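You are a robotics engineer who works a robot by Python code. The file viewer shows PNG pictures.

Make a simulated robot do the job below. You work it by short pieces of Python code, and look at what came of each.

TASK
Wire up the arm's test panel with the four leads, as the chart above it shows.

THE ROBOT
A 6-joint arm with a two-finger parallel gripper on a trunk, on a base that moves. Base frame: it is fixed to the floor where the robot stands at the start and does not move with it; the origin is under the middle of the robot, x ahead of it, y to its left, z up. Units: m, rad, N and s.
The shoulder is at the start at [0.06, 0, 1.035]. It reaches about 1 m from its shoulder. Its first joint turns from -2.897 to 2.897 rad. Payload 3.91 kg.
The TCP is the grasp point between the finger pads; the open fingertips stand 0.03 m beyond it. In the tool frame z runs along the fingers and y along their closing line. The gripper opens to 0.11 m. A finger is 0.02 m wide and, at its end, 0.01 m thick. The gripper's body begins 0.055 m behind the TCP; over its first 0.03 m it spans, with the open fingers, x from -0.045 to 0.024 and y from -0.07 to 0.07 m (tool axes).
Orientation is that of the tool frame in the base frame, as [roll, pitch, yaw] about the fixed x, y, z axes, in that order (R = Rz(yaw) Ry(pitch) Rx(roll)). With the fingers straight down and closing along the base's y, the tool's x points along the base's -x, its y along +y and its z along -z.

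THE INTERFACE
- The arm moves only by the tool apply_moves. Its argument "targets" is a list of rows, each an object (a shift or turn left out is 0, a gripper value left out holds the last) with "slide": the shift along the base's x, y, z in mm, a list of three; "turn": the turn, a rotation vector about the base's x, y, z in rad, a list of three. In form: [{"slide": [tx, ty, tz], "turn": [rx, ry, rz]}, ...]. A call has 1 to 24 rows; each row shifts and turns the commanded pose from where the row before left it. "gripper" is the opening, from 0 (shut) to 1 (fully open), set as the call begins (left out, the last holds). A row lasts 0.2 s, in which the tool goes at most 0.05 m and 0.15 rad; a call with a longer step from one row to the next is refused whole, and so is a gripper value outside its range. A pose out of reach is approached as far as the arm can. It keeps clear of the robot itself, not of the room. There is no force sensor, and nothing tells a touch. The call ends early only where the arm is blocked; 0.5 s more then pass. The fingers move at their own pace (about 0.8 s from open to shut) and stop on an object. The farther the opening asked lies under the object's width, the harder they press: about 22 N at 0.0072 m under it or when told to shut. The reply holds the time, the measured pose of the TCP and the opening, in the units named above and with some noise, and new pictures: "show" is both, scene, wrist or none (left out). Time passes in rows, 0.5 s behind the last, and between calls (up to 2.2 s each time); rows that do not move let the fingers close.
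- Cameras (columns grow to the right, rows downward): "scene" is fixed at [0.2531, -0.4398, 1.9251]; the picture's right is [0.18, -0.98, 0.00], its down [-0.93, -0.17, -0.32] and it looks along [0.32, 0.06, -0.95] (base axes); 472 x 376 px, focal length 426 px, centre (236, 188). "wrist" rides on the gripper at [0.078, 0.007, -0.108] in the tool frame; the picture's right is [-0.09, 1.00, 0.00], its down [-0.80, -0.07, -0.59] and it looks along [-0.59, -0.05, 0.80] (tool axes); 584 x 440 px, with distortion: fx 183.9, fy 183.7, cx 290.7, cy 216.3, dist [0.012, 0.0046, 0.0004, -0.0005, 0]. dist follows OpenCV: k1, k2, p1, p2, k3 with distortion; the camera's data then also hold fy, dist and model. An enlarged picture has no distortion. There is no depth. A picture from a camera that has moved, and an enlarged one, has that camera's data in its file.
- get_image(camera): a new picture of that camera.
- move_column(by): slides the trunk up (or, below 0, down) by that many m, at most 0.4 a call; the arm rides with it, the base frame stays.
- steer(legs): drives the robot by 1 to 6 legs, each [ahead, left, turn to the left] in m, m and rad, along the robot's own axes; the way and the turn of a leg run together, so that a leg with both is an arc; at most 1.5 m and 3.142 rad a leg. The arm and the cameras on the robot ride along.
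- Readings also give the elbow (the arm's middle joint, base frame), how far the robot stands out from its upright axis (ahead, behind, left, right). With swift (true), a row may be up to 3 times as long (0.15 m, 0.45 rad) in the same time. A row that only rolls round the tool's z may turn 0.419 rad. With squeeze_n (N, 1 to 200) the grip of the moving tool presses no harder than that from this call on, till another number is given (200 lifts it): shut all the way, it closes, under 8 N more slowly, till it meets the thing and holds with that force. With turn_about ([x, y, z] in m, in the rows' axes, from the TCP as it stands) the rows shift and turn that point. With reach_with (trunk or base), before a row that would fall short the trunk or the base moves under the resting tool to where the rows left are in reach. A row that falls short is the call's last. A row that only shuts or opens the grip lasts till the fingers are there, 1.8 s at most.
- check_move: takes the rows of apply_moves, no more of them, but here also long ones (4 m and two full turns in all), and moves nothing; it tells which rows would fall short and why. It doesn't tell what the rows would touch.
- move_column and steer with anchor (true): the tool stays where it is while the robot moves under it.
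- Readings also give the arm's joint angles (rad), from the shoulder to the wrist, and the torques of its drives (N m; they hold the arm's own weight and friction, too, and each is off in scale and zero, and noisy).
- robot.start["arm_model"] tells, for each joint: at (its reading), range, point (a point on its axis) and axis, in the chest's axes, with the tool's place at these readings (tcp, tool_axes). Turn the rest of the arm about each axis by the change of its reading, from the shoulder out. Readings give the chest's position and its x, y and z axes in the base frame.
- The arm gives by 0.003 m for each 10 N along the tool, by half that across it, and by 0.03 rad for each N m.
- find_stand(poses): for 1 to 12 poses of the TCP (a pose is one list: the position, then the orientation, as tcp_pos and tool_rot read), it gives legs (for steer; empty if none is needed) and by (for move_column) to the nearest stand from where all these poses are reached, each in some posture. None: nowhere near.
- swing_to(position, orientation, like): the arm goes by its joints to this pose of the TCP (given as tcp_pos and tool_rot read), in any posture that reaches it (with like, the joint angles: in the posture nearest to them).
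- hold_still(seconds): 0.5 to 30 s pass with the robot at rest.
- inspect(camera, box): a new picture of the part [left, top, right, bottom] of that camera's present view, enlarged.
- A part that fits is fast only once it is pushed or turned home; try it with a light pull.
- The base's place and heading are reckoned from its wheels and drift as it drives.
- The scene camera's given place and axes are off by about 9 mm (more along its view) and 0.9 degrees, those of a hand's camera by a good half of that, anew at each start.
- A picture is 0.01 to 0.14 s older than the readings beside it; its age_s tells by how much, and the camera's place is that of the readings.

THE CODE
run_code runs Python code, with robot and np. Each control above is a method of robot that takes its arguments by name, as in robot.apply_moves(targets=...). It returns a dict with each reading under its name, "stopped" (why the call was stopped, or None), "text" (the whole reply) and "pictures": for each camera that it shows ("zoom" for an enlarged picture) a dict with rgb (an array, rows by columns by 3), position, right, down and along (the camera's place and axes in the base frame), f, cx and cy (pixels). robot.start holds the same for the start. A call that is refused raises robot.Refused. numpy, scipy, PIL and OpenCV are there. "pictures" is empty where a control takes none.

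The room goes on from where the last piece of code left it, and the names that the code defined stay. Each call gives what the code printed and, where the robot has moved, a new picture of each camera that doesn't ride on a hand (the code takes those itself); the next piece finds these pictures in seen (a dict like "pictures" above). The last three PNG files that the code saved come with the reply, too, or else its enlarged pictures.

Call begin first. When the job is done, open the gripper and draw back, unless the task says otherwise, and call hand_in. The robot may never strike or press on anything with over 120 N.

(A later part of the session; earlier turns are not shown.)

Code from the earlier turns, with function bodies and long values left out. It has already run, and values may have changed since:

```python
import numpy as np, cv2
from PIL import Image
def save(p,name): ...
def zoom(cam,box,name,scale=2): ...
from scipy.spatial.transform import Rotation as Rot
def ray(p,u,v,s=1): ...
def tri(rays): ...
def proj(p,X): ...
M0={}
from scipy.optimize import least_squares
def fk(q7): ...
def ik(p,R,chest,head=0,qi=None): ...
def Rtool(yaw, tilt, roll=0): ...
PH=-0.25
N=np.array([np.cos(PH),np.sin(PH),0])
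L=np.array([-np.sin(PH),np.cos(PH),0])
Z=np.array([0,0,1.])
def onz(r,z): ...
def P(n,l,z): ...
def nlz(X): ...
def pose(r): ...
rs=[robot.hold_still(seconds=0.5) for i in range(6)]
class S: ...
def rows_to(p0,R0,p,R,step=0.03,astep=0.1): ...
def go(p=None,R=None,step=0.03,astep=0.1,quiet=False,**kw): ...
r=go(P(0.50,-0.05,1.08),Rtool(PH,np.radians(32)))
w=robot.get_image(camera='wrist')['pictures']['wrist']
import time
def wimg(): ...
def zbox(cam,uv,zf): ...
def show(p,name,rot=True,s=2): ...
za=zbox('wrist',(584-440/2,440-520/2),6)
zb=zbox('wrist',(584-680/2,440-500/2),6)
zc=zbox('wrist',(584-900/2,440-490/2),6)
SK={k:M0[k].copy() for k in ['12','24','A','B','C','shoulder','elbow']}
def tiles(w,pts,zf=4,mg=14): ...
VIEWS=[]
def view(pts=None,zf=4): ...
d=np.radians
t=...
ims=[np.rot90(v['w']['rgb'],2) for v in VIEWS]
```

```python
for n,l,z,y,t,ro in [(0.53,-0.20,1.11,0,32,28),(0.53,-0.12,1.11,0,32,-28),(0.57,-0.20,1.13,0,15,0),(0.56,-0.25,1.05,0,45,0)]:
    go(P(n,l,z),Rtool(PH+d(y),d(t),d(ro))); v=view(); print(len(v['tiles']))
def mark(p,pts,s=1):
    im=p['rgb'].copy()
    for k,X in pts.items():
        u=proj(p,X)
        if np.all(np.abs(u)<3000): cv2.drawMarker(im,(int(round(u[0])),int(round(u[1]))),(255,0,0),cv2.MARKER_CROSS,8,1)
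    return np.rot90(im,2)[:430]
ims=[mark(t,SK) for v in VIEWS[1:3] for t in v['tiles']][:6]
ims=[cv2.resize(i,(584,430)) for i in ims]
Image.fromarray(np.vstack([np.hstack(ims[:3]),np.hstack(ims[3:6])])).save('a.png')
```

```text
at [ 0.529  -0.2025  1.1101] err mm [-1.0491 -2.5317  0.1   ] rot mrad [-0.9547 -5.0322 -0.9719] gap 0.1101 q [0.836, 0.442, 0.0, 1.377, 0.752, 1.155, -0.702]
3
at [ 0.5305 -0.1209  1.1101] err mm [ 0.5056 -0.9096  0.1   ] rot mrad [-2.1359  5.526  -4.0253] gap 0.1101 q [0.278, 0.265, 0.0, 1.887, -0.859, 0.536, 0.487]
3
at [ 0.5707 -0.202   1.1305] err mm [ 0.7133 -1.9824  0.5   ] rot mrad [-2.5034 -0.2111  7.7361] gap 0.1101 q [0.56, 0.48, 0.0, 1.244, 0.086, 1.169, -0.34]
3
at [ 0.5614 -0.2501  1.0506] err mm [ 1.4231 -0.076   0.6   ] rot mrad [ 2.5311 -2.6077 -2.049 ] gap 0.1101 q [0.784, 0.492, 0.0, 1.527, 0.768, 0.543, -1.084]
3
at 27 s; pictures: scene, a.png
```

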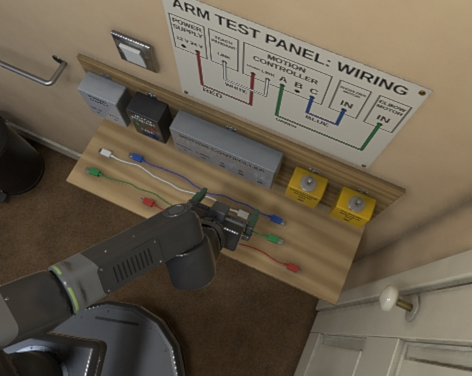

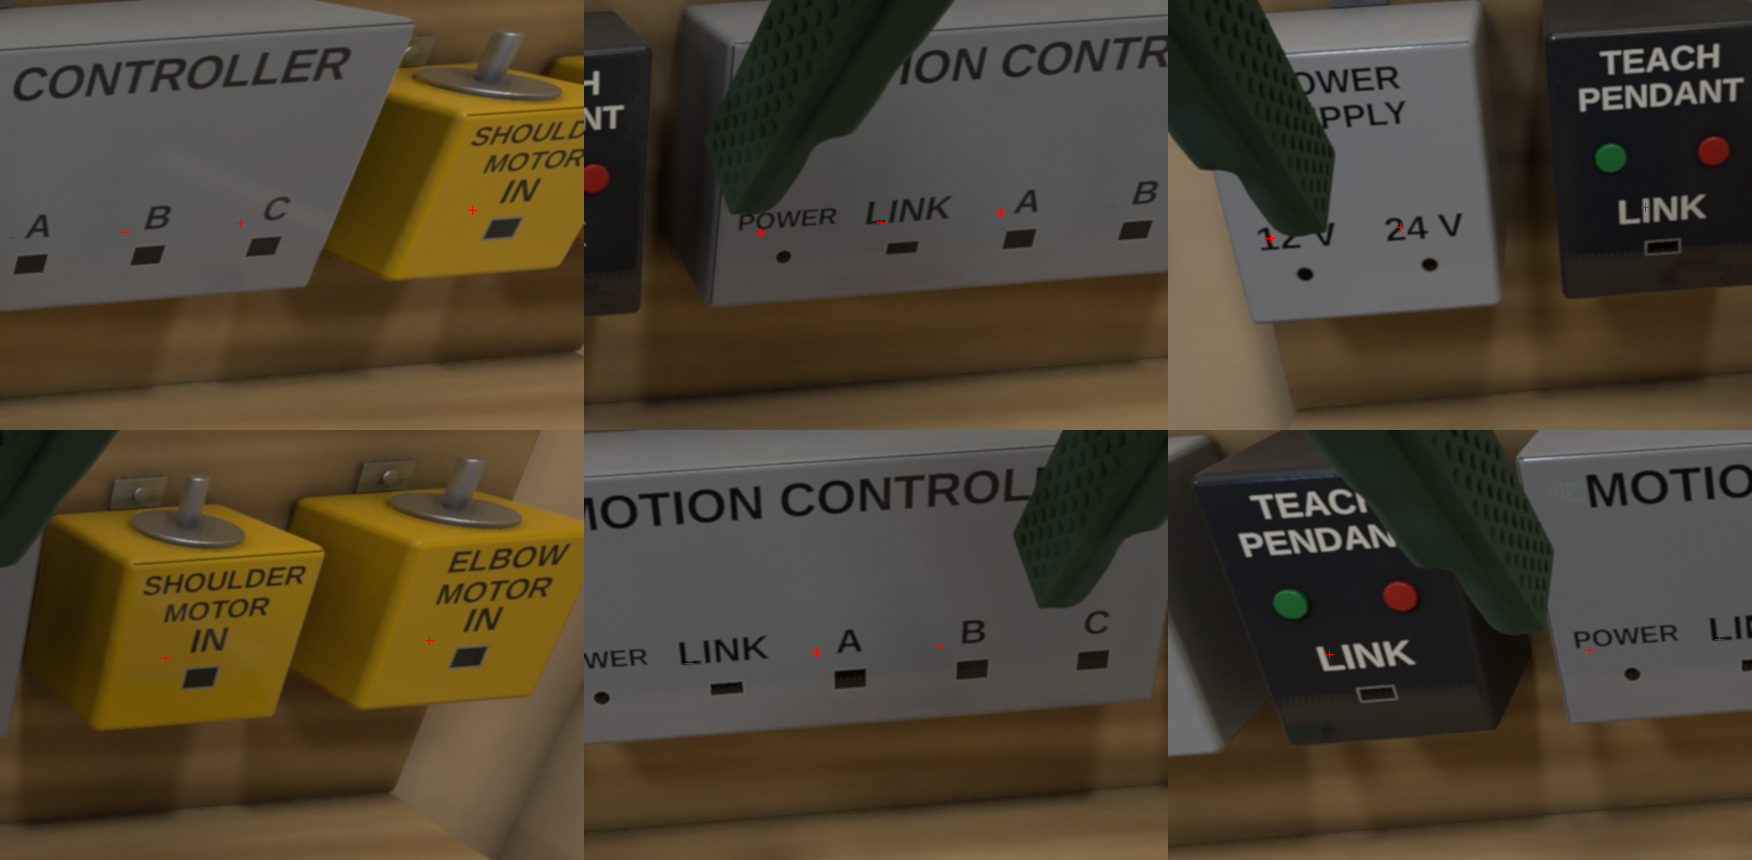

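```python
def projN(p,X):
    d_=np.asarray(X)-p['position']; z=d_@p['along']
    return np.stack([p['cx']+p['f']*(d_@p['right'])/z,p['cy']+p['f']*(d_@p['down'])/z],-1)
def rect(p,X,ex,ey,hw,hh,res=0.0002):
    xs=np.arange(-hw,hw+res/2,res); ys=np.arange(-hh,hh+res/2,res)
    G=X+xs[None,:,None]*ex+ys[:,None,None]*ey
    uv=projN(p,G).astype(np.float32)
    ok=(uv[...,0]>0)&(uv[...,0]<p['rgb'].shape[1]-1)&(uv[...,1]>0)&(uv[...,1]<p['rgb'].shape[0]-1)
    return cv2.remap(p['rgb'],uv[...,0],uv[...,1],cv2.INTER_CUBIC,borderMode=cv2.BORDER_REPLICATE),G,ok
SZ={'12':(6,6),'24':(6,6),'POWER':(6,6),'LINK':(14,5.5),'TP':(14,5.5)}
for k in ['A','B','C','shoulder','elbow']: SZ[k]=(13.5,8.5)
def detect(p,k,X,rad=0.012,res=0.0002):
    im,G,ok=rect(p,X,-L,-Z,rad+0.010,rad+0.007,res)
    g=cv2.GaussianBlur(im[...,:2].astype(np.float32).mean(2),(0,0),1.0)
    w_,h_=SZ[k]; best=None
    for f in [0.3,0.4,0.5,0.6]:
        lo=np.percentile(g,0.5); hi=np.median(g) if k!='TP' else np.percentile(g,97)
        m=(g<lo+f*(hi-lo)).astype(np.uint8)
        n,lab,st,ce=cv2.connectedComponentsWithStats(m,connectivity=4)
        for i in range(1,n):
            x,y,a,b,ar=st[i]; a_,b_=a*res*1000,b*res*1000
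            fill=ar/(a*b); e=abs(np.log(a_/w_))+abs(np.log(b_/h_))+(abs(fill-0.78) if w_==6 else max(0,0.92-fill))*2
            if x<3 or y<3 or x+a>g.shape[1]-3 or y+b>g.shape[0]-3 or not ok[y-3:y+b+3,x-3:x+a+3].all(): continue
            e+=abs(f-0.5)*0.3
            if e<0.5 and (best is None or e<best[0]): best=(e,ce[i],a_,b_,ar)
    if best is None: return None,im
    c=best[1]; Xc=G[0,0]+c[0]*res*(-L)+c[1]*res*(-Z)
    im=im.copy(); cv2.drawMarker(im,(int(round(c[0])),int(round(c[1]))),(255,0,0),cv2.MARKER_CROSS,10,1)
    return dict(uv=projN(p,Xc),X=Xc,w=best[2],h=best[3],e=best[0]),im
SK1={k:v-0.011*L-0.011*Z for k,v in SK.items()}
def collect(SKx,views,camfix=lambda t,v:t,rad=0.012):
    OBS=[];rowsim=[]
    for i,v in enumerate(views):
        row=[]
        for k,X in SKx.items():
            got=None;imk=None
            for t in v['tiles']:
                tt=camfix(t,v); u=projN(tt,X)
                if 0<u[0]<t['rgb'].shape[1] and 0<u[1]<t['rgb'].shape[0]:
                    dt,im=detect(tt,k,X,rad); 
                    if imk is None: imk=im
                    if dt and (got is None or dt['e']<got[0]['e']): got=(dt,t); imk=im
            if got:
                dt,t=got; OBS.append((i,k,np.array([(dt['uv'][0]-t['cx'])/t['f'],(dt['uv'][1]-t['cy'])/t['f']]),dt))
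            row.append(cv2.resize(imk,(150,130)) if imk is not None else np.zeros((130,150,3),np.uint8))
        rowsim.append(np.hstack(row))
    return OBS,np.vstack(rowsim)
OBS,im=collect(SK1,VIEWS); Image.fromarray(im).save('a.png'); print(len(OBS))
```

```text
89
at 27 s; pictures: a.png
```

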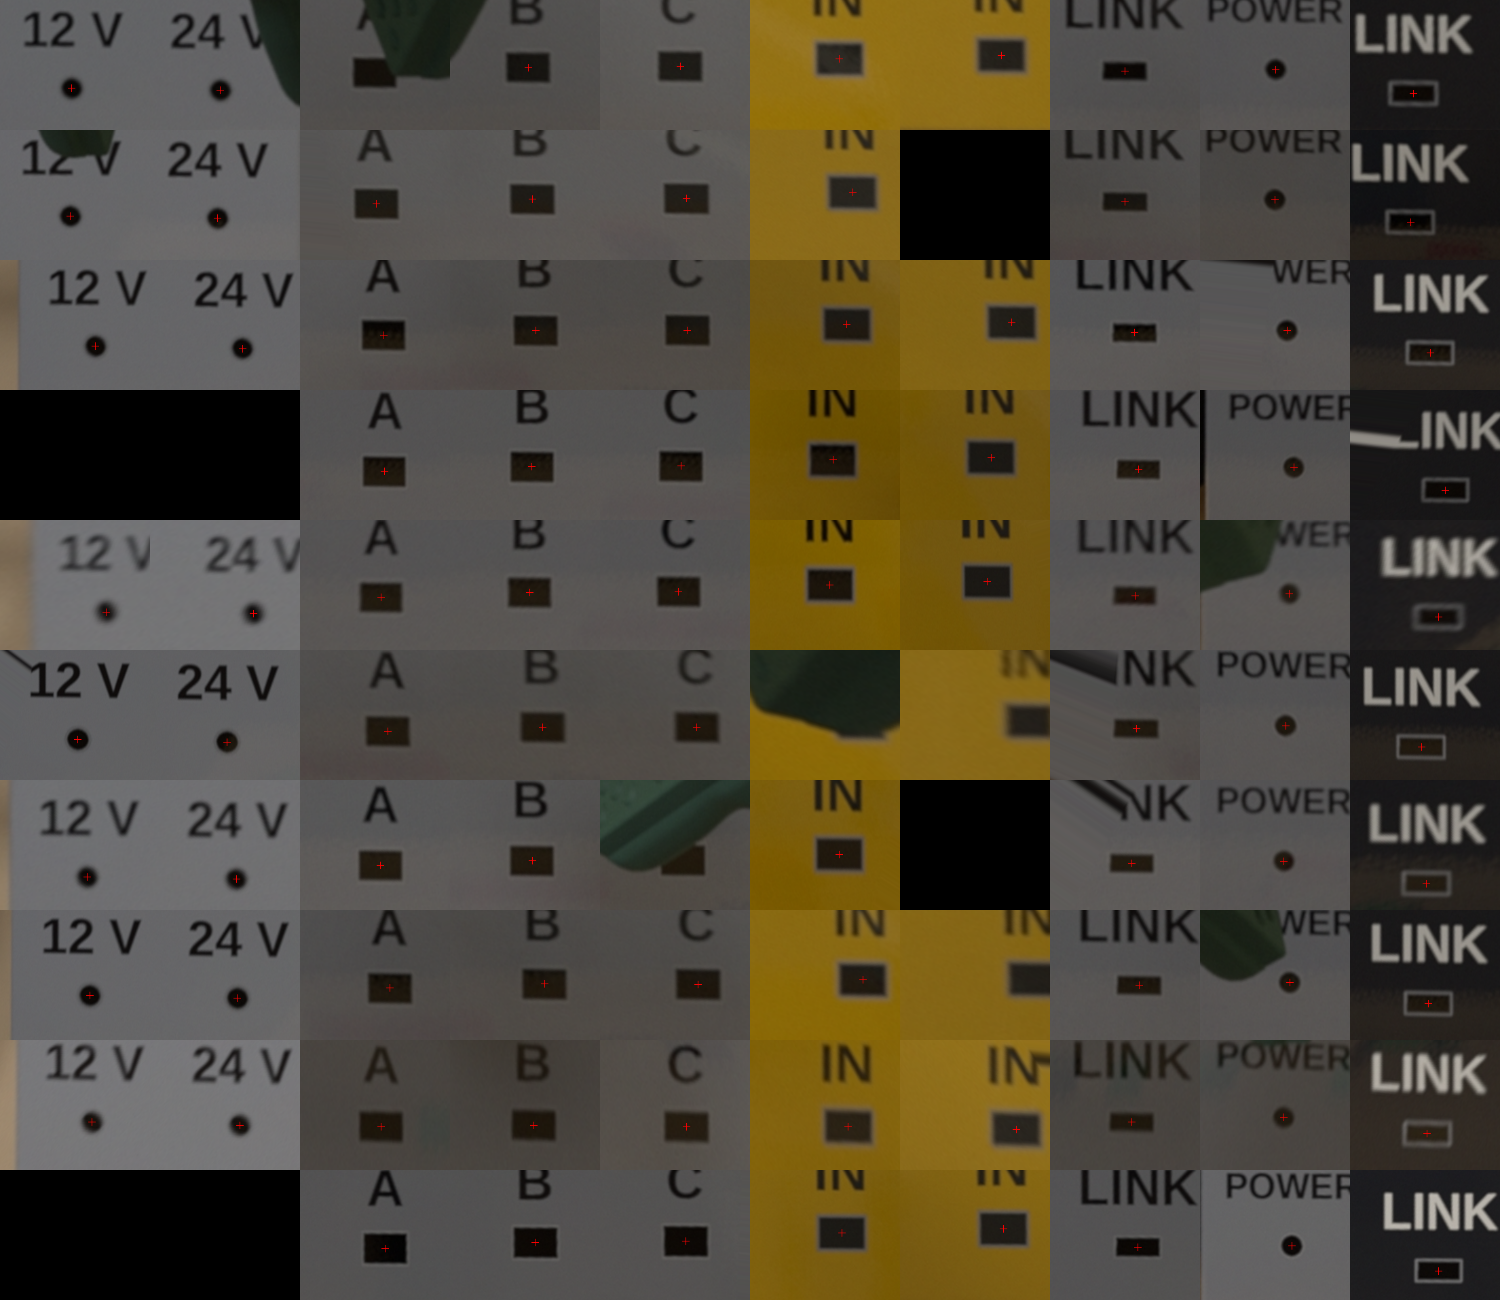

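```python
def camR(p): 
    M=np.array([p['right'],p['down'],p['along']]).T; U,s,Vt=np.linalg.svd(M); return U@Vt
keys=list(SK1)
def ba(OBS,views,pv=None,verbose=True):
    nv=len(views)
    def unpack(x): return x[:3],x[3:6],x[6:6+3*len(keys)].reshape(-1,3),(x[6+3*len(keys):].reshape(nv,6) if pv else np.zeros((nv,6)))
    CR=[camR(v['w']) for v in views]
    def f(x):
        t,rv,X,dv=unpack(x); Q=Rot.from_rotvec(rv).as_matrix(); out=[]
        Rs=[Rot.from_rotvec(dv[i,3:]).as_matrix()@CR[i]@Q for i in range(nv)]
        ps=[views[i]['w']['position']+CR[i]@t+dv[i,:3] for i in range(nv)]
        for i,k,xy,dt in OBS:
            c=Rs[i].T@(X[keys.index(k)]-ps[i]); out.append((c[:2]/c[2]-xy)/0.0004)
        out=np.concatenate(out)
        if pv: out=np.r_[out,(dv[:,:3]/pv[0]).ravel(),(dv[:,3:]/pv[1]).ravel()]
        return out
    x0=np.r_[np.zeros(6),np.array([SK1[k] for k in keys]).ravel(),np.zeros(6*nv if pv else 0)]
    s=least_squares(f,x0,x_scale=1e-3); t,rv,X,dv=unpack(s.x)
    res=s.fun[:2*len(OBS)]*0.4
    if verbose:
        sd=np.sqrt(np.diag(np.linalg.inv(s.jac.T@s.jac)))
        print('t mm',t*1000,'rv mrad',rv*1000,'rms mrad',res.std(),'sd',sd[:9]*1000)
        for k,x in zip(keys,X): print(k,nlz(x)*1000)
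        if pv: print(dv*1000)
    return t,rv,dict(zip(keys,X)),dv
_=ba(OBS,VIEWS); he=ba(OBS,VIEWS,(0.0004,0.0015))
```

```text
t mm [ 2.8703 -0.5795 -4.3593] rv mrad [-6.683  -3.5213  5.7838] rms mrad 1.8270816466578774 sd [0.0887 0.129  0.0763 0.2646 0.1938 0.1326 0.1623 0.1018 0.1206]
12 [688.8424 157.6954 944.2286]
24 [687.4309 107.6974 944.234 ]
A [ 679.1738 -187.5547  943.9417]
B [ 677.8906 -237.4157  943.9495]
C [ 676.4237 -287.2962  944.1493]
shoulder [ 673.3521 -392.3333  943.9774]
elbow [ 670.6586 -507.4504  943.9226]
LINK [ 680.8518 -137.4492  943.8629]
POWER [682.3246 -87.3391 943.881 ]
TP [685.2803  12.7744 943.7856]
t mm [ 2.2806 -0.5485 -4.6274] rv mrad [-6.5227 -2.4551  5.5398] rms mrad 0.07572351207753178 sd [0.6652 0.6277 0.8291 1.648  1.6538 1.6684 1.263  0.7637 1.0555]
12 [688.5932 157.8672 944.0488]
24 [687.2391 107.7999 944.0478]
A [ 679.17   -187.6497  943.9708]
B [ 677.7924 -237.659   943.9712]
C [ 676.3805 -287.6993  943.9994]
shoulder [ 673.4615 -392.6944  944.0012]
elbow [ 670.1972 -507.5917  944.0559]
LINK [ 680.5579 -137.6225  943.9459]
POWER [681.9241 -87.4992 944.0008]
TP [684.661   12.5871 943.9832]
[[-0.2253 -0.9017 -0.4328  0.6161  1.7084 -1.1275]
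 [-0.2327  0.4037  0.3799 -0.0626 -0.5217  0.073 ]
 [-0.1269  0.2604 -0.1866 -0.0757  1.2139  0.4389]
 [-0.5821 -0.2705  0.1131  0.5426  0.7205 -0.2773]
 [ 0.2669 -0.0924 -0.4072  0.4818  0.6431  0.0526]
 [ 0.1429  0.0013 -0.1347  0.608  -0.05   -0.3397]
 [ 0.4218  0.3566  0.3443 -0.6424 -2.198   0.7196]
 [ 0.4049  0.3081 -0.007  -0.1247 -0.8707  0.6989]
 [ 0.0939 -0.223  -0.0407 -1.2389 -0.1285 -0.3164]
 [-0.1633  0.1574  0.3717 -0.4981 -0.8588 -0.0948]]
at 27 s; pictures: none, as the robot has not moved
```

```python
HE_t,HE_rv,SKC,DV=he
A_=np.array([SKC[k] for k in keys]); c_=A_.mean(0); dirL=np.linalg.svd(A_-c_)[2][0]; dirL*=np.sign(dirL@L)
PH=float(np.arctan2(-dirL[0],dirL[1])); N=np.array([np.cos(PH),np.sin(PH),0]); L=np.array([-np.sin(PH),np.cos(PH),0])
print(PH,dirL)
for k in keys: print(k,nlz(SKC[k])*1000)
NF=float(np.mean([SKC[k]@N for k in keys])); print('face',NF)
def fixw(t,dv=None):
    R0=camR(t); R=R0@Rot.from_rotvec(HE_rv).as_matrix(); p=t['position']+R0@HE_t
    if dv is not None: R=Rot.from_rotvec(dv[3:]).as_matrix()@R; p=p+dv[:3]
    o=dict(t); o.update(position=p,right=R[:,0],down=R[:,1],along=R[:,2]); return o
# camera in the tool frame
TC=[];RC=[]
for v in VIEWS:
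    p,R=pose(v['r']); c=fixw(v['w']); TC.append(R.T@(c['position']-p)); RC.append(R.T@camR(c))
print(np.array(TC)*1000); TC=np.mean(TC,0); RC=Rot.from_matrix(RC).mean().as_matrix(); print(RC)
PL={k:M0[k].copy() for k in ['redR','redL','greenR','greenL','whiteR','whiteL','blueR','blueL']}
for k in PL: PL[k][2]=0.835; PL[k]-=0.011*L
V2=[]
for n,l,z,y,t,ro,ks in [(0.60,-0.28,1.0,0,20,0,['redR','greenR','blueR','whiteR']),(0.60,-0.42,1.0,0,20,0,['redR','greenR','blueR','whiteR']),(0.60,-0.01,1.0,0,20,0,['redL','greenL','blueL','whiteL']),(0.60,0.13,1.0,0,20,0,['redL','greenL','blueL','whiteL'])]:
    go(P(n,l,z),Rtool(PH+d(y),d(t),d(ro))); r=robot.hold_still(seconds=0.5); w=wimg()
    V2.append(dict(r=r,w=w,z={k:zbox('wrist',proj(fixw(w),PL[k]),6) for k in ks}))
ims=[np.hstack([cv2.resize(np.rot90(z['rgb'],2),(438,330)) for z in v['z'].values()]) for v in V2]
Image.fromarray(np.vstack(ims)).save('a.png')
```

```text
-0.2775947554452659 [0.274  0.9617 0.    ]
12 [683.9753 176.8062 944.0488]
24 [684.0032 126.7206 944.0478]
A [ 684.0889 -168.8391  943.9708]
B [ 684.0916 -218.8673  943.9712]
C [ 684.061  -268.9276  943.9994]
shoulder [ 684.04   -373.9632  944.0012]
elbow [ 683.9471 -488.9069  944.0559]
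LINK [ 684.096  -118.7927  943.9459]
POWER [684.0787 -68.6507 944.0008]
TP [684.0531  31.473  943.9832]
face 0.6840434923705597
[[  79.6116   10.5224 -114.4517]
 [  82.5653    8.8225 -112.605 ]
 [  80.6625    8.6351 -113.8868]
 [  80.0503    9.019  -113.1471]
 [  81.1835    8.905  -114.3599]
 [  81.3067    7.603  -113.0001]
 [  80.9948    7.7315 -114.4599]
 [  82.0892    8.4324 -113.78  ]
 [  81.6547    9.7182 -112.8406]
 [  81.3792    7.1221 -113.2021]]
[[-0.0937 -0.7972 -0.5964]
 [ 0.9956 -0.0764 -0.0543]
 [-0.0023 -0.5989  0.8008]]
at [ 0.5996 -0.2826  1.0003] err mm [-0.4004 -2.6025  0.3   ] rot mrad [-3.3697  7.0709 -4.2147] gap 0.1101 q [0.723, 0.719, 0.0, 1.248, 0.188, 0.867, -0.543]
at [ 0.5986 -0.4204  1.0019] err mm [-1.363  -0.4432  1.9   ] rot mrad [-0.379   4.0662 -2.1364] gap 0.1101 q [0.925, 0.89, 0.0, 0.92, 0.236, 1.059, -0.731]
at [ 0.5991 -0.0096  0.9993] err mm [-0.936  0.402 -0.7  ] rot mrad [-1.4913  3.0688 -4.5403] gap 0.1101 q [0.195, 0.564, 0.0, 1.569, -0.051, 0.665, 0.119]
at [0.6004 0.129  1.0005] err mm [ 0.4392 -1.0158  0.5   ] rot mrad [-3.3717  3.0726 -5.2215] gap 0.1101 q [-0.091, 0.59, 0.0, 1.553, -0.202, 0.686, 0.51]
at 37 s; pictures: scene, a.png
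```

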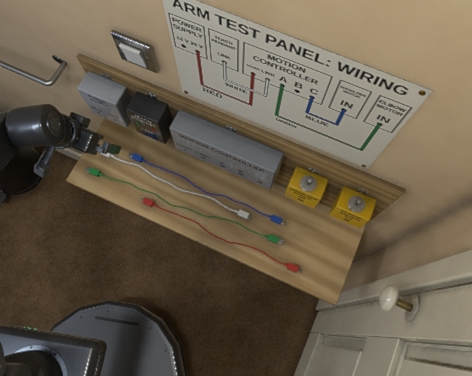

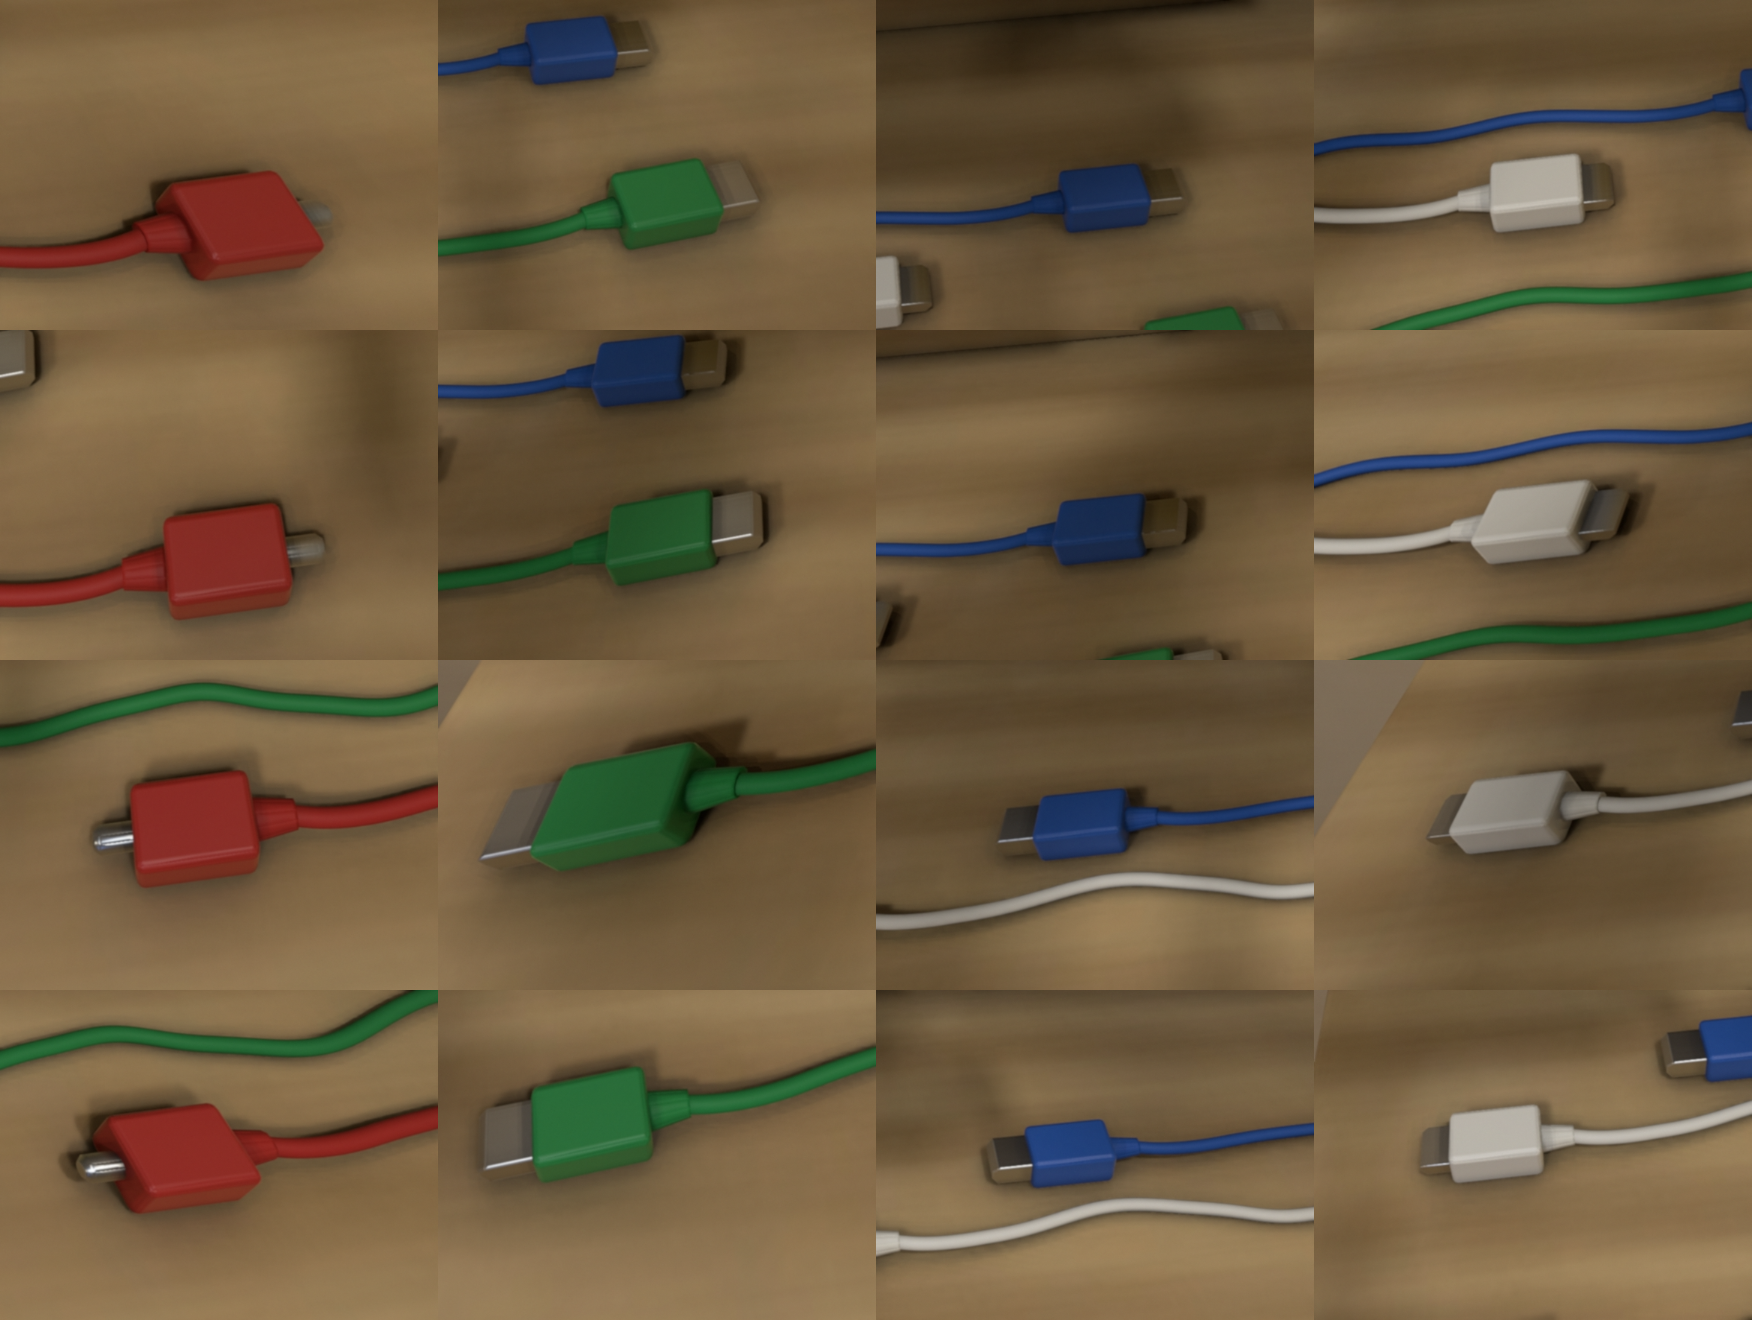

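```python
PH0=-0.25; N0=np.array([np.cos(PH0),np.sin(PH0),0]); L0=np.array([-np.sin(PH0),np.cos(PH0),0])
cmds=[(0.50,-0.05,1.08,0,32,0),(0.56,0.05,1.07,0,32,0),(0.56,-0.15,1.07,0,32,0),(0.56,-0.38,1.07,0,32,0),(0.52,-0.30,1.11,25,35,0),(0.52,-0.10,1.11,-25,35,0),(0.53,-0.20,1.11,0,32,28),(0.53,-0.12,1.11,0,32,-28),(0.57,-0.20,1.13,0,15,0),(0.56,-0.25,1.05,0,45,0)]
TCn=np.array([0.078,0.007,-0.108])
for (n,l,z,y,t,ro),v,dv in zip(cmds,VIEWS,DV):
    pc=n*N0+l*L0+z*Z; Rc=Rtool(PH0+d(y),d(t),d(ro)); p,R=pose(v['r'])
    c=fixw(v['w'],dv); Rt=camR(c)@RC.T; pt=c['position']-Rt@TC
    c2=fixw(v['w']); Rt2=camR(c2)@RC.T; pt2=c2['position']-Rt2@TC
    pq,Rq=fk(v['r']['joint angles']); pq=pq+v['r']['chest position']
    print('true-cmd',(pt-pc)*1000,Rot.from_matrix(Rt@Rc.T).as_rotvec()*1000,'| read-true',(p-pt)*1000,Rot.from_matrix(R@Rt.T).as_rotvec()*1000,'| fk-true',(pq-pt)*1000)
for v in V2:
    p,R=pose(v['r']); print(R.T@(v['w']['position']-p)*1000, Rot.from_matrix(R.T@camR(fixw(v['w']))@RC.T).as_rotvec()*1000)
```

```text
true-cmd [ 0.5959 -0.9274  1.9505] [ 0.0265  1.6862 -5.1438] | read-true [-0.9819 -0.825  -0.8505] [-0.6426 -2.0378 -0.7625] | fk-true [-0.8782  0.8285  0.78  ]
true-cmd [ 1.0511  0.6168 -1.015 ] [-1.0375 -0.5961 -4.8248] | read-true [ 0.7877 -0.7162  1.015 ] [ 0.6798  1.2093 -0.0822] | fk-true [-0.1071  1.5055  0.765 ]
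true-cmd [-0.5359 -0.8661  0.9911] [ 0.2458  0.8618 -4.7423] | read-true [-0.1445 -0.3508 -0.2911] [ 0.3656 -0.4992 -1.5366] | fk-true [-1.1994  1.738   0.9409]
true-cmd [ 0.3618 -1.4307  0.1958] [ 0.4476 -0.0858 -4.6768] | read-true [-0.6392  0.2636 -0.3958] [0.1663 0.4492 0.3981] | fk-true [-0.9036  2.5999  1.172 ]
true-cmd [-1.0757 -1.9055  0.0536] [-1.1773 -0.7567  1.1325] | read-true [ 0.2624 -0.2707 -0.2536] [-1.6885  0.0744 -0.9337] | fk-true [0.0232 1.9494 0.7319]
true-cmd [-0.639  -1.9326  0.4442] [-4.6075  4.243   2.9619] | read-true [0.245  0.7739 0.7558] [-0.3027 -0.4243 -1.576 ] | fk-true [0.416  0.7008 1.7395]
true-cmd [-1.7824 -2.8779  0.7867] [-4.2535 -5.273  -2.5982] | read-true [ 0.1396  0.5845 -0.7867] [-0.7017  1.1273 -0.7894] | fk-true [-0.6611  0.4112  1.2403]
true-cmd [-0.3599 -0.9102  0.119 ] [-0.2533  4.7586 -4.243 ] | read-true [ 0.5248 -0.1962  0.081 ] [-0.4462  1.125   0.2186] | fk-true [-0.6259  1.1406  1.075 ]
true-cmd [ 0.6606 -1.1191  0.02  ] [-4.7569  1.0848  5.6783] | read-true [ 0.0401 -0.5781  0.88  ] [ 1.3445 -0.4269  1.7992] | fk-true [-0.8523 -0.0513  1.9194]
true-cmd [ 0.8734 -2.103   0.9125] [ 1.6868 -1.7945 -2.4305] | read-true [0.5866 1.7773 0.0875] [ 1.0544 -0.5677  3.0884] | fk-true [0.1948 0.361  1.8752]
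[  77.3378    6.0725 -109.1095] [ 0.8742  0.1157 -0.6174]
[  77.2413    4.8243 -108.3223] [ 0.0919  1.0506 -0.8125]
[  77.7789    4.7079 -110.1104] [ 2.6571  0.0104 -1.3973]
[  79.4253    5.9    -109.324 ] [ 0.3874 -0.5534 -1.1828]
at 37 s; pictures: none, as the robot has not moved
```

```python
from scipy.spatial import ConvexHull
from scipy.ndimage import map_coordinates, gaussian_filter, gaussian_filter1d
def fib(n):
    i=np.arange(n)+0.5; ph=np.arccos(1-2*i/n); th=np.pi*(1+5**.5)*i
    return np.stack([np.cos(th)*np.sin(ph),np.sin(th)*np.sin(ph),np.cos(ph)],1)
SPH=fib(150); SG=np.array([[a,b,c] for a in(-1,1) for b in(-1,1) for c in(-1,1)],float)
def colmask(rgb,col):
    f=gaussian_filter(rgb.astype(np.float32),(0.7,0.7,0)); r,g,b=f[...,0],f[...,1],f[...,2]; s=r+g+b+1e-3
    if col=='red': return (r-g)/s>0.27
    if col=='green': return ((g-r)/s>0.15)&((g-b)/s>0.08)
    if col=='blue': return (b-r)/s>0.12
    if col=='white': return ((r-b)/s<0.11)&(s>240)&((r-b)/s>-0.03)&(np.abs(r-g)/s<0.05)
def init_plug(cams,col,X0):
    rs=[]
    for c in cams:
        m=colmask(c['rgb'],col).astype(np.uint8); dt=cv2.distanceTransform(m,cv2.DIST_L2,5)
        mm=(dt>0.6*dt.max()).astype(np.uint8); n,lab,st,ce=cv2.connectedComponentsWithStats(mm)
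        i=1+np.argmin(np.linalg.norm(ce[1:]-projN(c,X0),axis=1)); rs.append(ray(c,*ce[i]))
    return tri(rs)
def colof(k): return k[:-1]
CAMS={k:[fixw(v['z'][k]) for v in V2 if k in v['z']] for k in PL}
for k in PL:
    X,e=init_plug(CAMS[k],colof(k),PL[k]); PL[k]=X; print(k,nlz(X)*1000,e)
ims=[]
for k in ['redR','greenL','whiteL','blueL']:
    c=CAMS[k][1]; im,G,ok=rect(c,PL[k]+0.005*Z,-L,-N,0.035,0.02,0.0001); ims.append(im)
    for x in range(0,701,50): cv2.line(im,(x,0),(x,8),(255,255,255),1)
    for y in range(0,401,50): cv2.line(im,(0,y),(8,y),(255,255,255),1)
Image.fromarray(np.vstack([np.hstack(ims[:2]),np.hstack(ims[2:])])).save('a.png')
```

```text
redR [ 551.2067 -427.1345  823.4511] [0.0002, 0.0002]
redL [549.0273 -15.199  825.9197] [0.0002, 0.0002]
greenR [ 596.0725 -352.1586  828.4292] [0.0, 0.0]
greenL [562.732  158.6015 825.5456] [0.0003, 0.0003]
whiteR [ 620.8011 -255.4317  831.7157] [0.0001, 0.0001]
whiteL [620.3694 156.7636 831.7881] [0.0002, 0.0002]
blueR [ 645.8775 -338.6264  828.9634] [0.0, 0.0]
blueL [645.9     73.0977 828.2933] [0.0002, 0.0002]
at 37 s; pictures: a.png
```

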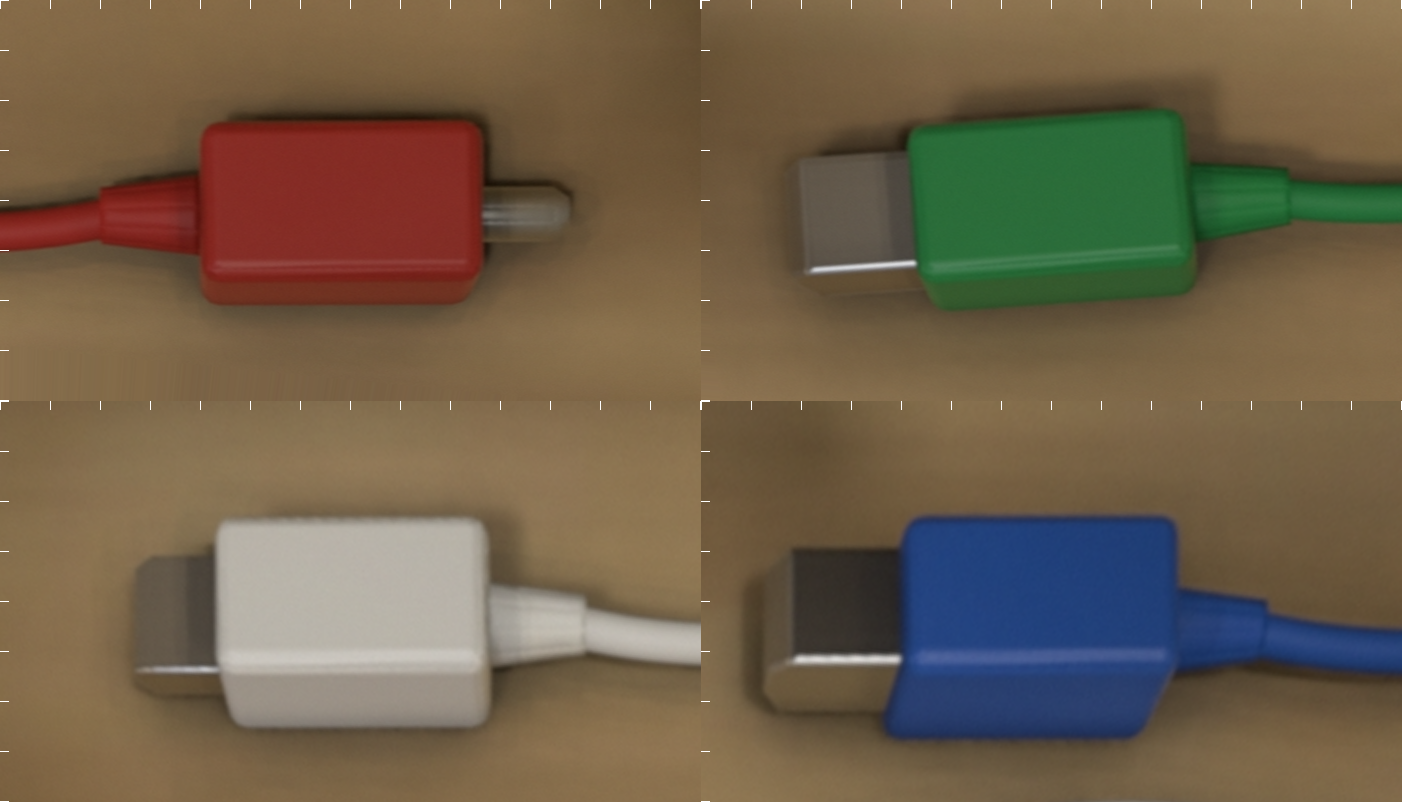

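```python
def body_pts(dim,rr=0.0015):
    h=np.array(dim)/2-rr
    return (SG[:,None,:]*h+SPH[None]*rr).reshape(-1,3)
def Rplug(yaw,pitch=0,roll=0): return Rot.from_euler('ZYX',[yaw,pitch,roll]).as_matrix()
def hull_samples(c,pts,step=3.0):
    uv=projN(c,pts); h=ConvexHull(uv); V=h.vertices; out=[]
    a=uv[V]; b=np.roll(a,-1,0); ln=np.linalg.norm(b-a,axis=1); cum=np.r_[0,np.cumsum(ln)]
    s=np.arange(0,cum[-1],step); i=np.searchsorted(cum,s,side='right')-1; f=(s-cum[i])/ln[i]
    t=(b-a)[i]/ln[i][:,None]; nrm=np.stack([t[:,1],-t[:,0]],1)
    return V[i],np.roll(V,-1)[i],f,a[i]+f[:,None]*(b-a)[i],nrm
def inside(c,pts,q,mg=0):
    h=ConvexHull(projN(c,pts)); return (q@h.equations[:,:2].T+h.equations[:,2]).max(1)<mg
def relief_pts(a):
    th=np.linspace(0,2*np.pi,16,endpoint=False); o=[]
    for x,r in [(-a/2,0.004),(-a/2-0.010,0.003),(-a/2-0.016,0.003)]: o.append(np.stack([np.full(16,x),r*np.cos(th),r*np.sin(th)],1))
    return np.vstack(o)
def edge_search(c,q,nrm,rng,sig=0.8):
    if '_f' not in c: c['_f']=gaussian_filter(c['rgb'].astype(np.float32),(0.6,0.6,0))
    ts=np.arange(-rng-2,rng+2.01,0.25); tg=np.stack([-nrm[:,1],nrm[:,0]],1); prof=0
    for o in (-1,0,1):
        xy=q[:,None,:]+ts[None,:,None]*nrm[:,None,:]+o*tg[:,None,:]
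        prof=prof+np.stack([map_coordinates(c['_f'][...,j],[xy[...,1],xy[...,0]],order=1,mode='nearest') for j in range(3)],-1)/3
    g=gaussian_filter1d(prof,sig*4,axis=1,order=1)*4
    return ts,prof,g
def body_edges(c,col,q,nrm,rng):
    ts,prof,g=edge_search(c,q,nrm,rng)
    wv={'red':[1,-1.3,0],'green':[-1,1,-0.2],'blue':[-0.8,0,1],'white':[-0.3,0,1]}[col]
    sc=-(g@np.array(wv,float)); sc[:,:8]=-1e3; sc[:,-8:]=-1e3
    j=sc.argmax(1); s=sc[np.arange(len(j)),j]
    H,W=c['rgb'].shape[:2]
    ok=(s>2.0)&(j>8)&(j<len(ts)-9)&(q[:,0]>4)&(q[:,0]<W-5)&(q[:,1]>4)&(q[:,1]<H-5)
    return q+ts[j][:,None]*nrm,ok
def fit_multi(items,x0,model,prior=None,rngs=(14,8,4,3,3)):
    # model(x,key)-> (centre,R,dim,rr); items: (key,col,cam)
    x=np.array(x0,float)
    for rng in rngs:
        corr=[]
        for key,col,c in items:
            X,R,dim,rr=model(x,key); bp=body_pts(dim,rr)
            i0,i1,f,q,nrm=hull_samples(c,X+bp@R.T)
            e,ok=body_edges(c,col,q,nrm,rng*c['f']/1100*0.2/np.linalg.norm(X-c['position'])+1)
            ok&=~inside(c,X+relief_pts(dim[0])@R.T,q,3)
            if c.get('occ') is not None: ok&=~c['occ'](q)
            corr.append((i0[ok],i1[ok],f[ok],e[ok],nrm[ok]))
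        def fun(x):
            o=[]
            for (key,col,c),(i0,i1,f,e,nrm) in zip(items,corr):
                X,R,dim,rr=model(x,key); bp=body_pts(dim,rr)
                q=projN(c,X+(bp[i0]*(1-f[:,None])+bp[i1]*f[:,None])@R.T); o.append(((q-e)*nrm).sum(1))
            if prior: o.append(prior(x))
            return np.concatenate(o)
        s=least_squares(fun,x,loss='cauchy',f_scale=max(0.5,rng/6),x_scale='jac'); x=s.x
    return x,s,corr
def draw_body(c,X,R,dim,rr=0.0015,s=2,im=None,colr=(255,255,0),pts=None):
    if im is None: im=cv2.resize(c['rgb'],None,fx=s,fy=s,interpolation=cv2.INTER_CUBIC)
    uv=projN(c,X+(body_pts(dim,rr) if pts is None else pts)@R.T); h=ConvexHull(uv)
    cv2.polylines(im,[np.round(((uv[h.vertices]+0.5)*s-0.5)*16).astype(np.int32)],True,colr,1,cv2.LINE_AA,4); return im
FIT={}
for k in PL:
    yaw=PH+(np.pi/2 if k[-1]=='L' else -np.pi/2)
    x0=np.r_[PL[k][:2],0.829,yaw,0.027,0.0155,0.010,0.0015]
    x,s,corr=fit_multi([(k,colof(k),c) for c in CAMS[k]],x0,lambda x,key:(x[:3],Rplug(x[3]),x[4:7],x[7]),rngs=(25,14,8,4,3,3))
    FIT[k]=x; print(k,nlz(x[:3])*1000,round(np.degrees(x[3]-PH),2),x[4:]*1000,'bottom',round((x[2]-x[6]/2)*1000,2),'res',round(np.median(np.abs(s.fun)),2),len(s.fun))
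ims=[]
for k in ['redR','greenL','whiteL','blueL']:
    x=FIT[k]; row=[]
    for c in CAMS[k]:
        im=draw_body(c,x[:3],Rplug(x[3]),x[4:7],x[7]); u=(projN(c,x[:3])*2).astype(int); im=np.pad(im,((200,200),(400,400),(0,0)))
        row.append(np.rot90(im[u[1]:u[1]+400,u[0]+100:u[0]+700],2))
    ims.append(np.hstack(row))
Image.fromarray(np.vstack(ims)).save('a.png')
```

```text
redR [ 550.2522 -426.0509  826.1587] -89.77 [27.8299 15.8241 13.9398  2.043 ] bottom 819.19 res 0.19 345
redL [547.8682 -13.2443 830.6331] 90.35 [27.8505 18.7038  5.3682  2.2144] bottom 827.95 res 0.19 205
greenR [ 597.1761 -352.9166  826.271 ] -86.03 [27.5874 15.7114 13.9122  1.9132] bottom 819.31 res 0.31 256
greenL [562.4291 158.5555 825.886 ] 94.05 [27.6959 15.6853 13.9076  1.8293] bottom 818.93 res 0.22 267
whiteR [ 623.845  -255.6463  826.4544] -89.81 [27.5621 15.6203 13.8857  1.7825] bottom 819.51 res 0.34 237
whiteL [623.5988 157.0454 825.7077] 90.42 [27.758  15.584  13.6662  1.45  ] bottom 818.87 res 0.34 265
blueR [ 647.7662 -339.2871  826.2905] -89.83 [27.7798 15.8055 13.8963  2.0827] bottom 819.34 res 0.21 210
blueL [647.691   73.57   825.4619] 90.2 [27.9047 15.9166 13.8407  2.0758] bottom 818.54 res 0.33 211
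at 37 s; pictures: a.png
```

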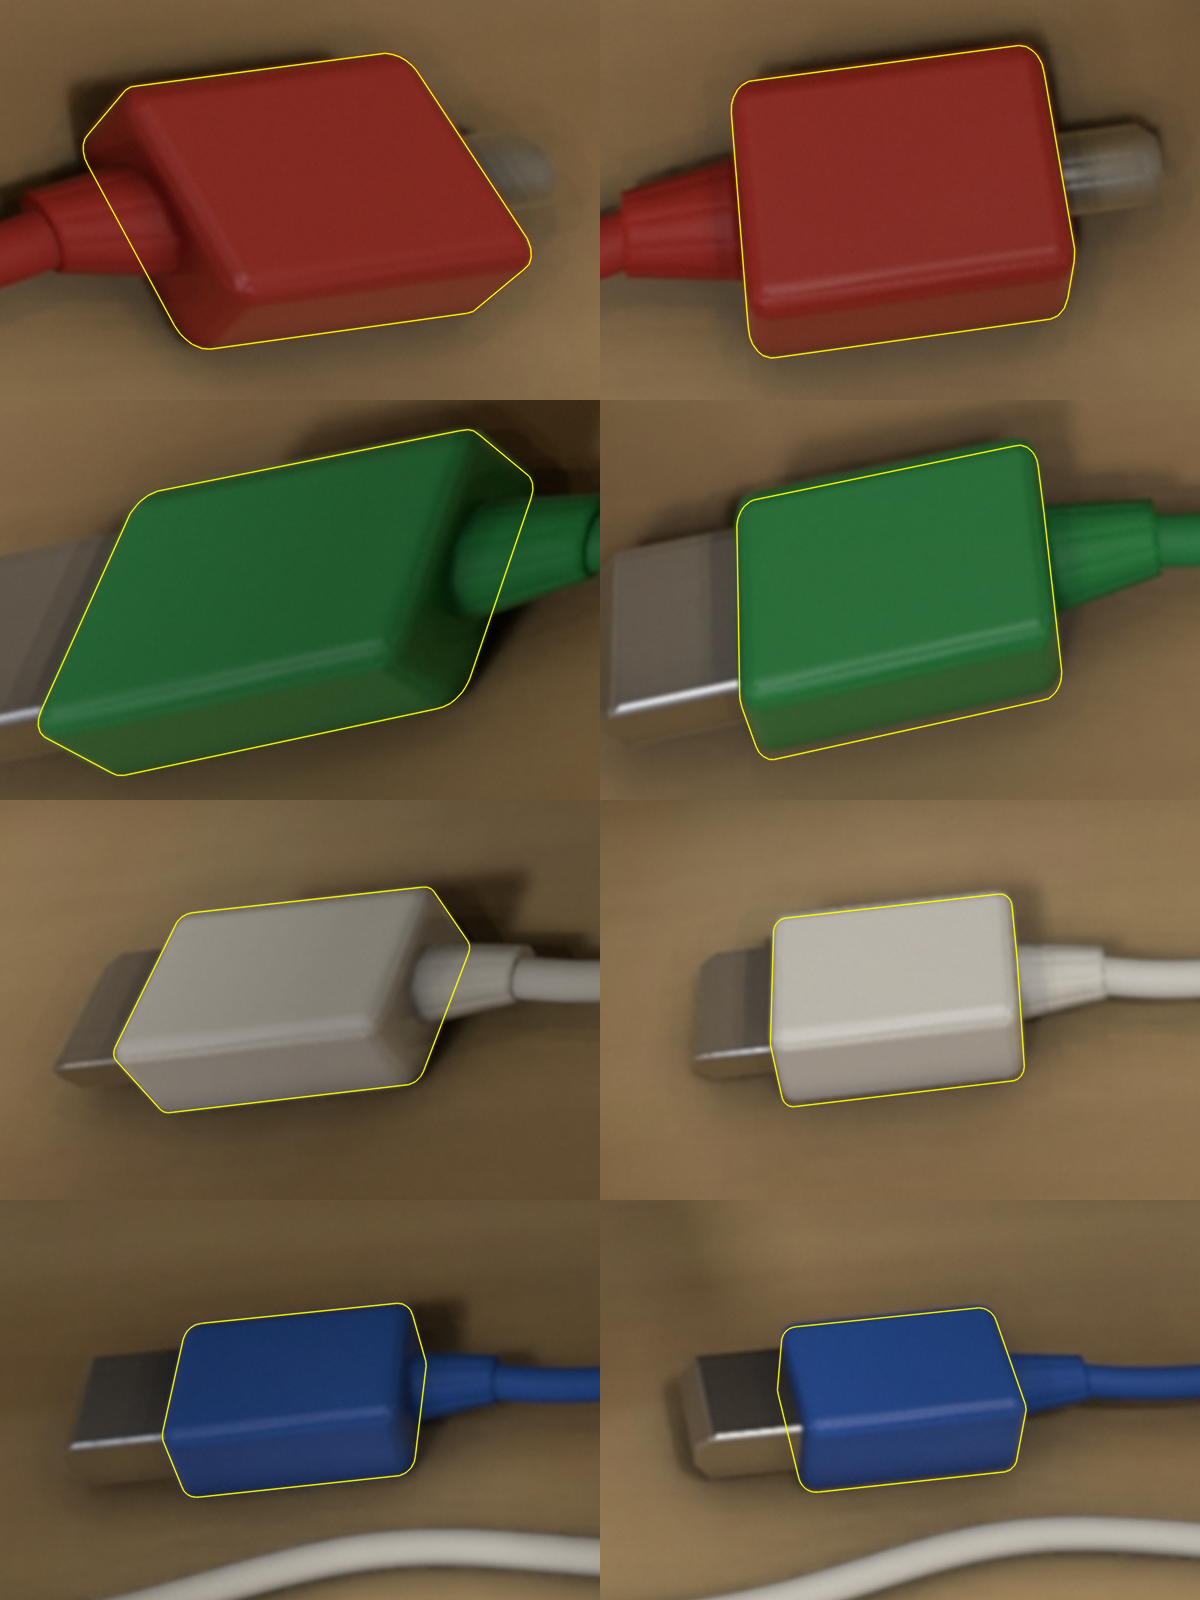

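```python
DIM=np.array([0.0278,0.0158,0.0139]); RR=0.002; ZS=0.819; ZP=ZS+0.007
def fit_flat(cams,col,X0,yaw0,freez=True,rngs=(25,14,8,4,3,3)):
    x,s,corr=fit_multi([(0,col,c) for c in cams],np.r_[X0,yaw0],lambda x,key:(x[:3],Rplug(x[3]),DIM,RR),prior=(lambda x:np.array([(x[2]-ZP)/(0.002 if freez else 0.00002)])),rngs=rngs)
    return x,np.median(np.abs(s.fun)),len(s.fun)
def tip_pts(ln,w,h,ch=0.001,rnd=False):
    o=[]
    for x,dd in [(0.0135,0),(0.014+ln-ch,0),(0.014+ln,ch)]:
        if rnd:
            th=np.linspace(0,2*np.pi,32,endpoint=False); o.append(np.stack([np.full(32,x),(w/2-dd)*np.cos(th),(w/2-dd)*np.sin(th)],1))
        else: o.append(np.array([[x,a*(w/2-dd),b*(h/2-dd)] for a in(-1,1) for b in(-1,1)]))
    return np.vstack(o)
TIP={'red':(0.009,0.0055,0.0055,0.001,True),'white':(0.008,0.0125,0.0045,0.001,False),'blue':(0.012,0.012,0.0075,0.001,False)}; TIP['green']=TIP['blue']
def crop_at(im,u,w,h):
    u=np.round(u).astype(int); im=np.pad(im,((h,h),(w,w),(0,0))); return im[u[1]+h-h//2:u[1]+h+h//2,u[0]+w-w//2:u[0]+w+w//2]
def tipview(ks):
    ims=[]
    for k in ks:
        row=[]
        for c in CAMS[k]:
            x,e,n=fit_flat([c],colof(k),np.r_[FIT[k][:2],ZP],PH+(np.pi/2 if k[-1]=='L' else -np.pi/2)+(0.07 if 'green' in k else 0),False); R=Rplug(x[3]); print(k,nlz(x[:3])*1000,np.degrees(x[3]-PH),e,n)
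            s=5; im=draw_body(c,x[:3],R,DIM,s=s,pts=tip_pts(*TIP[colof(k)]),colr=(0,255,255))
            im=np.clip(im*1.5,0,255).astype(np.uint8)
            row.append(np.rot90(crop_at(im,projN(c,x[:3]+R[:,0]*0.018)*s,440,600),2))
        ims.append(np.hstack(row))
    return np.vstack([np.hstack(ims[:2]),np.hstack(ims[2:])])
Image.fromarray(tipview(['redL','greenR','whiteR','blueL'])).save('a.png')
for k in keys: print(k,np.median([[o[3]['w'],o[3]['h']] for o in OBS if o[1]==k],0))
```

```text
redL [548.5988 -13.2212 826.0002] 90.33035101984457 0.16073547250684683 171
redL [549.1554 -12.7435 825.9966] 90.35543868013237 0.2965191000855714 165
greenR [ 597.2336 -352.9688  825.9987] -85.93057051642084 0.09985323082740678 135
greenR [ 597.352  -352.908   826.0003] -86.02786671012046 0.13205315350086488 121
whiteR [ 623.9665 -255.6202  826.0001] -89.76057159021246 0.17606331007344542 123
whiteR [ 624.1639 -255.3626  826.001 ] -89.72395302414203 0.14226055481251476 120
blueL [647.2846  73.3908 825.9997] 90.22203943052763 0.17320963637649217 119
blueL [647.704   73.6444 825.9987] 90.23980880787164 0.21776825032163538 95
12 [6. 6.]
24 [6. 6.]
A [12.6  8.6]
B [12.8  8.6]
C [12.8  8.8]
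shoulder [13.4  9.4]
elbow [13.5  9.2]
LINK [12.7  5.4]
POWER [6.  5.8]
TP [12.6  5.4]
at 37 s; pictures: a.png
```

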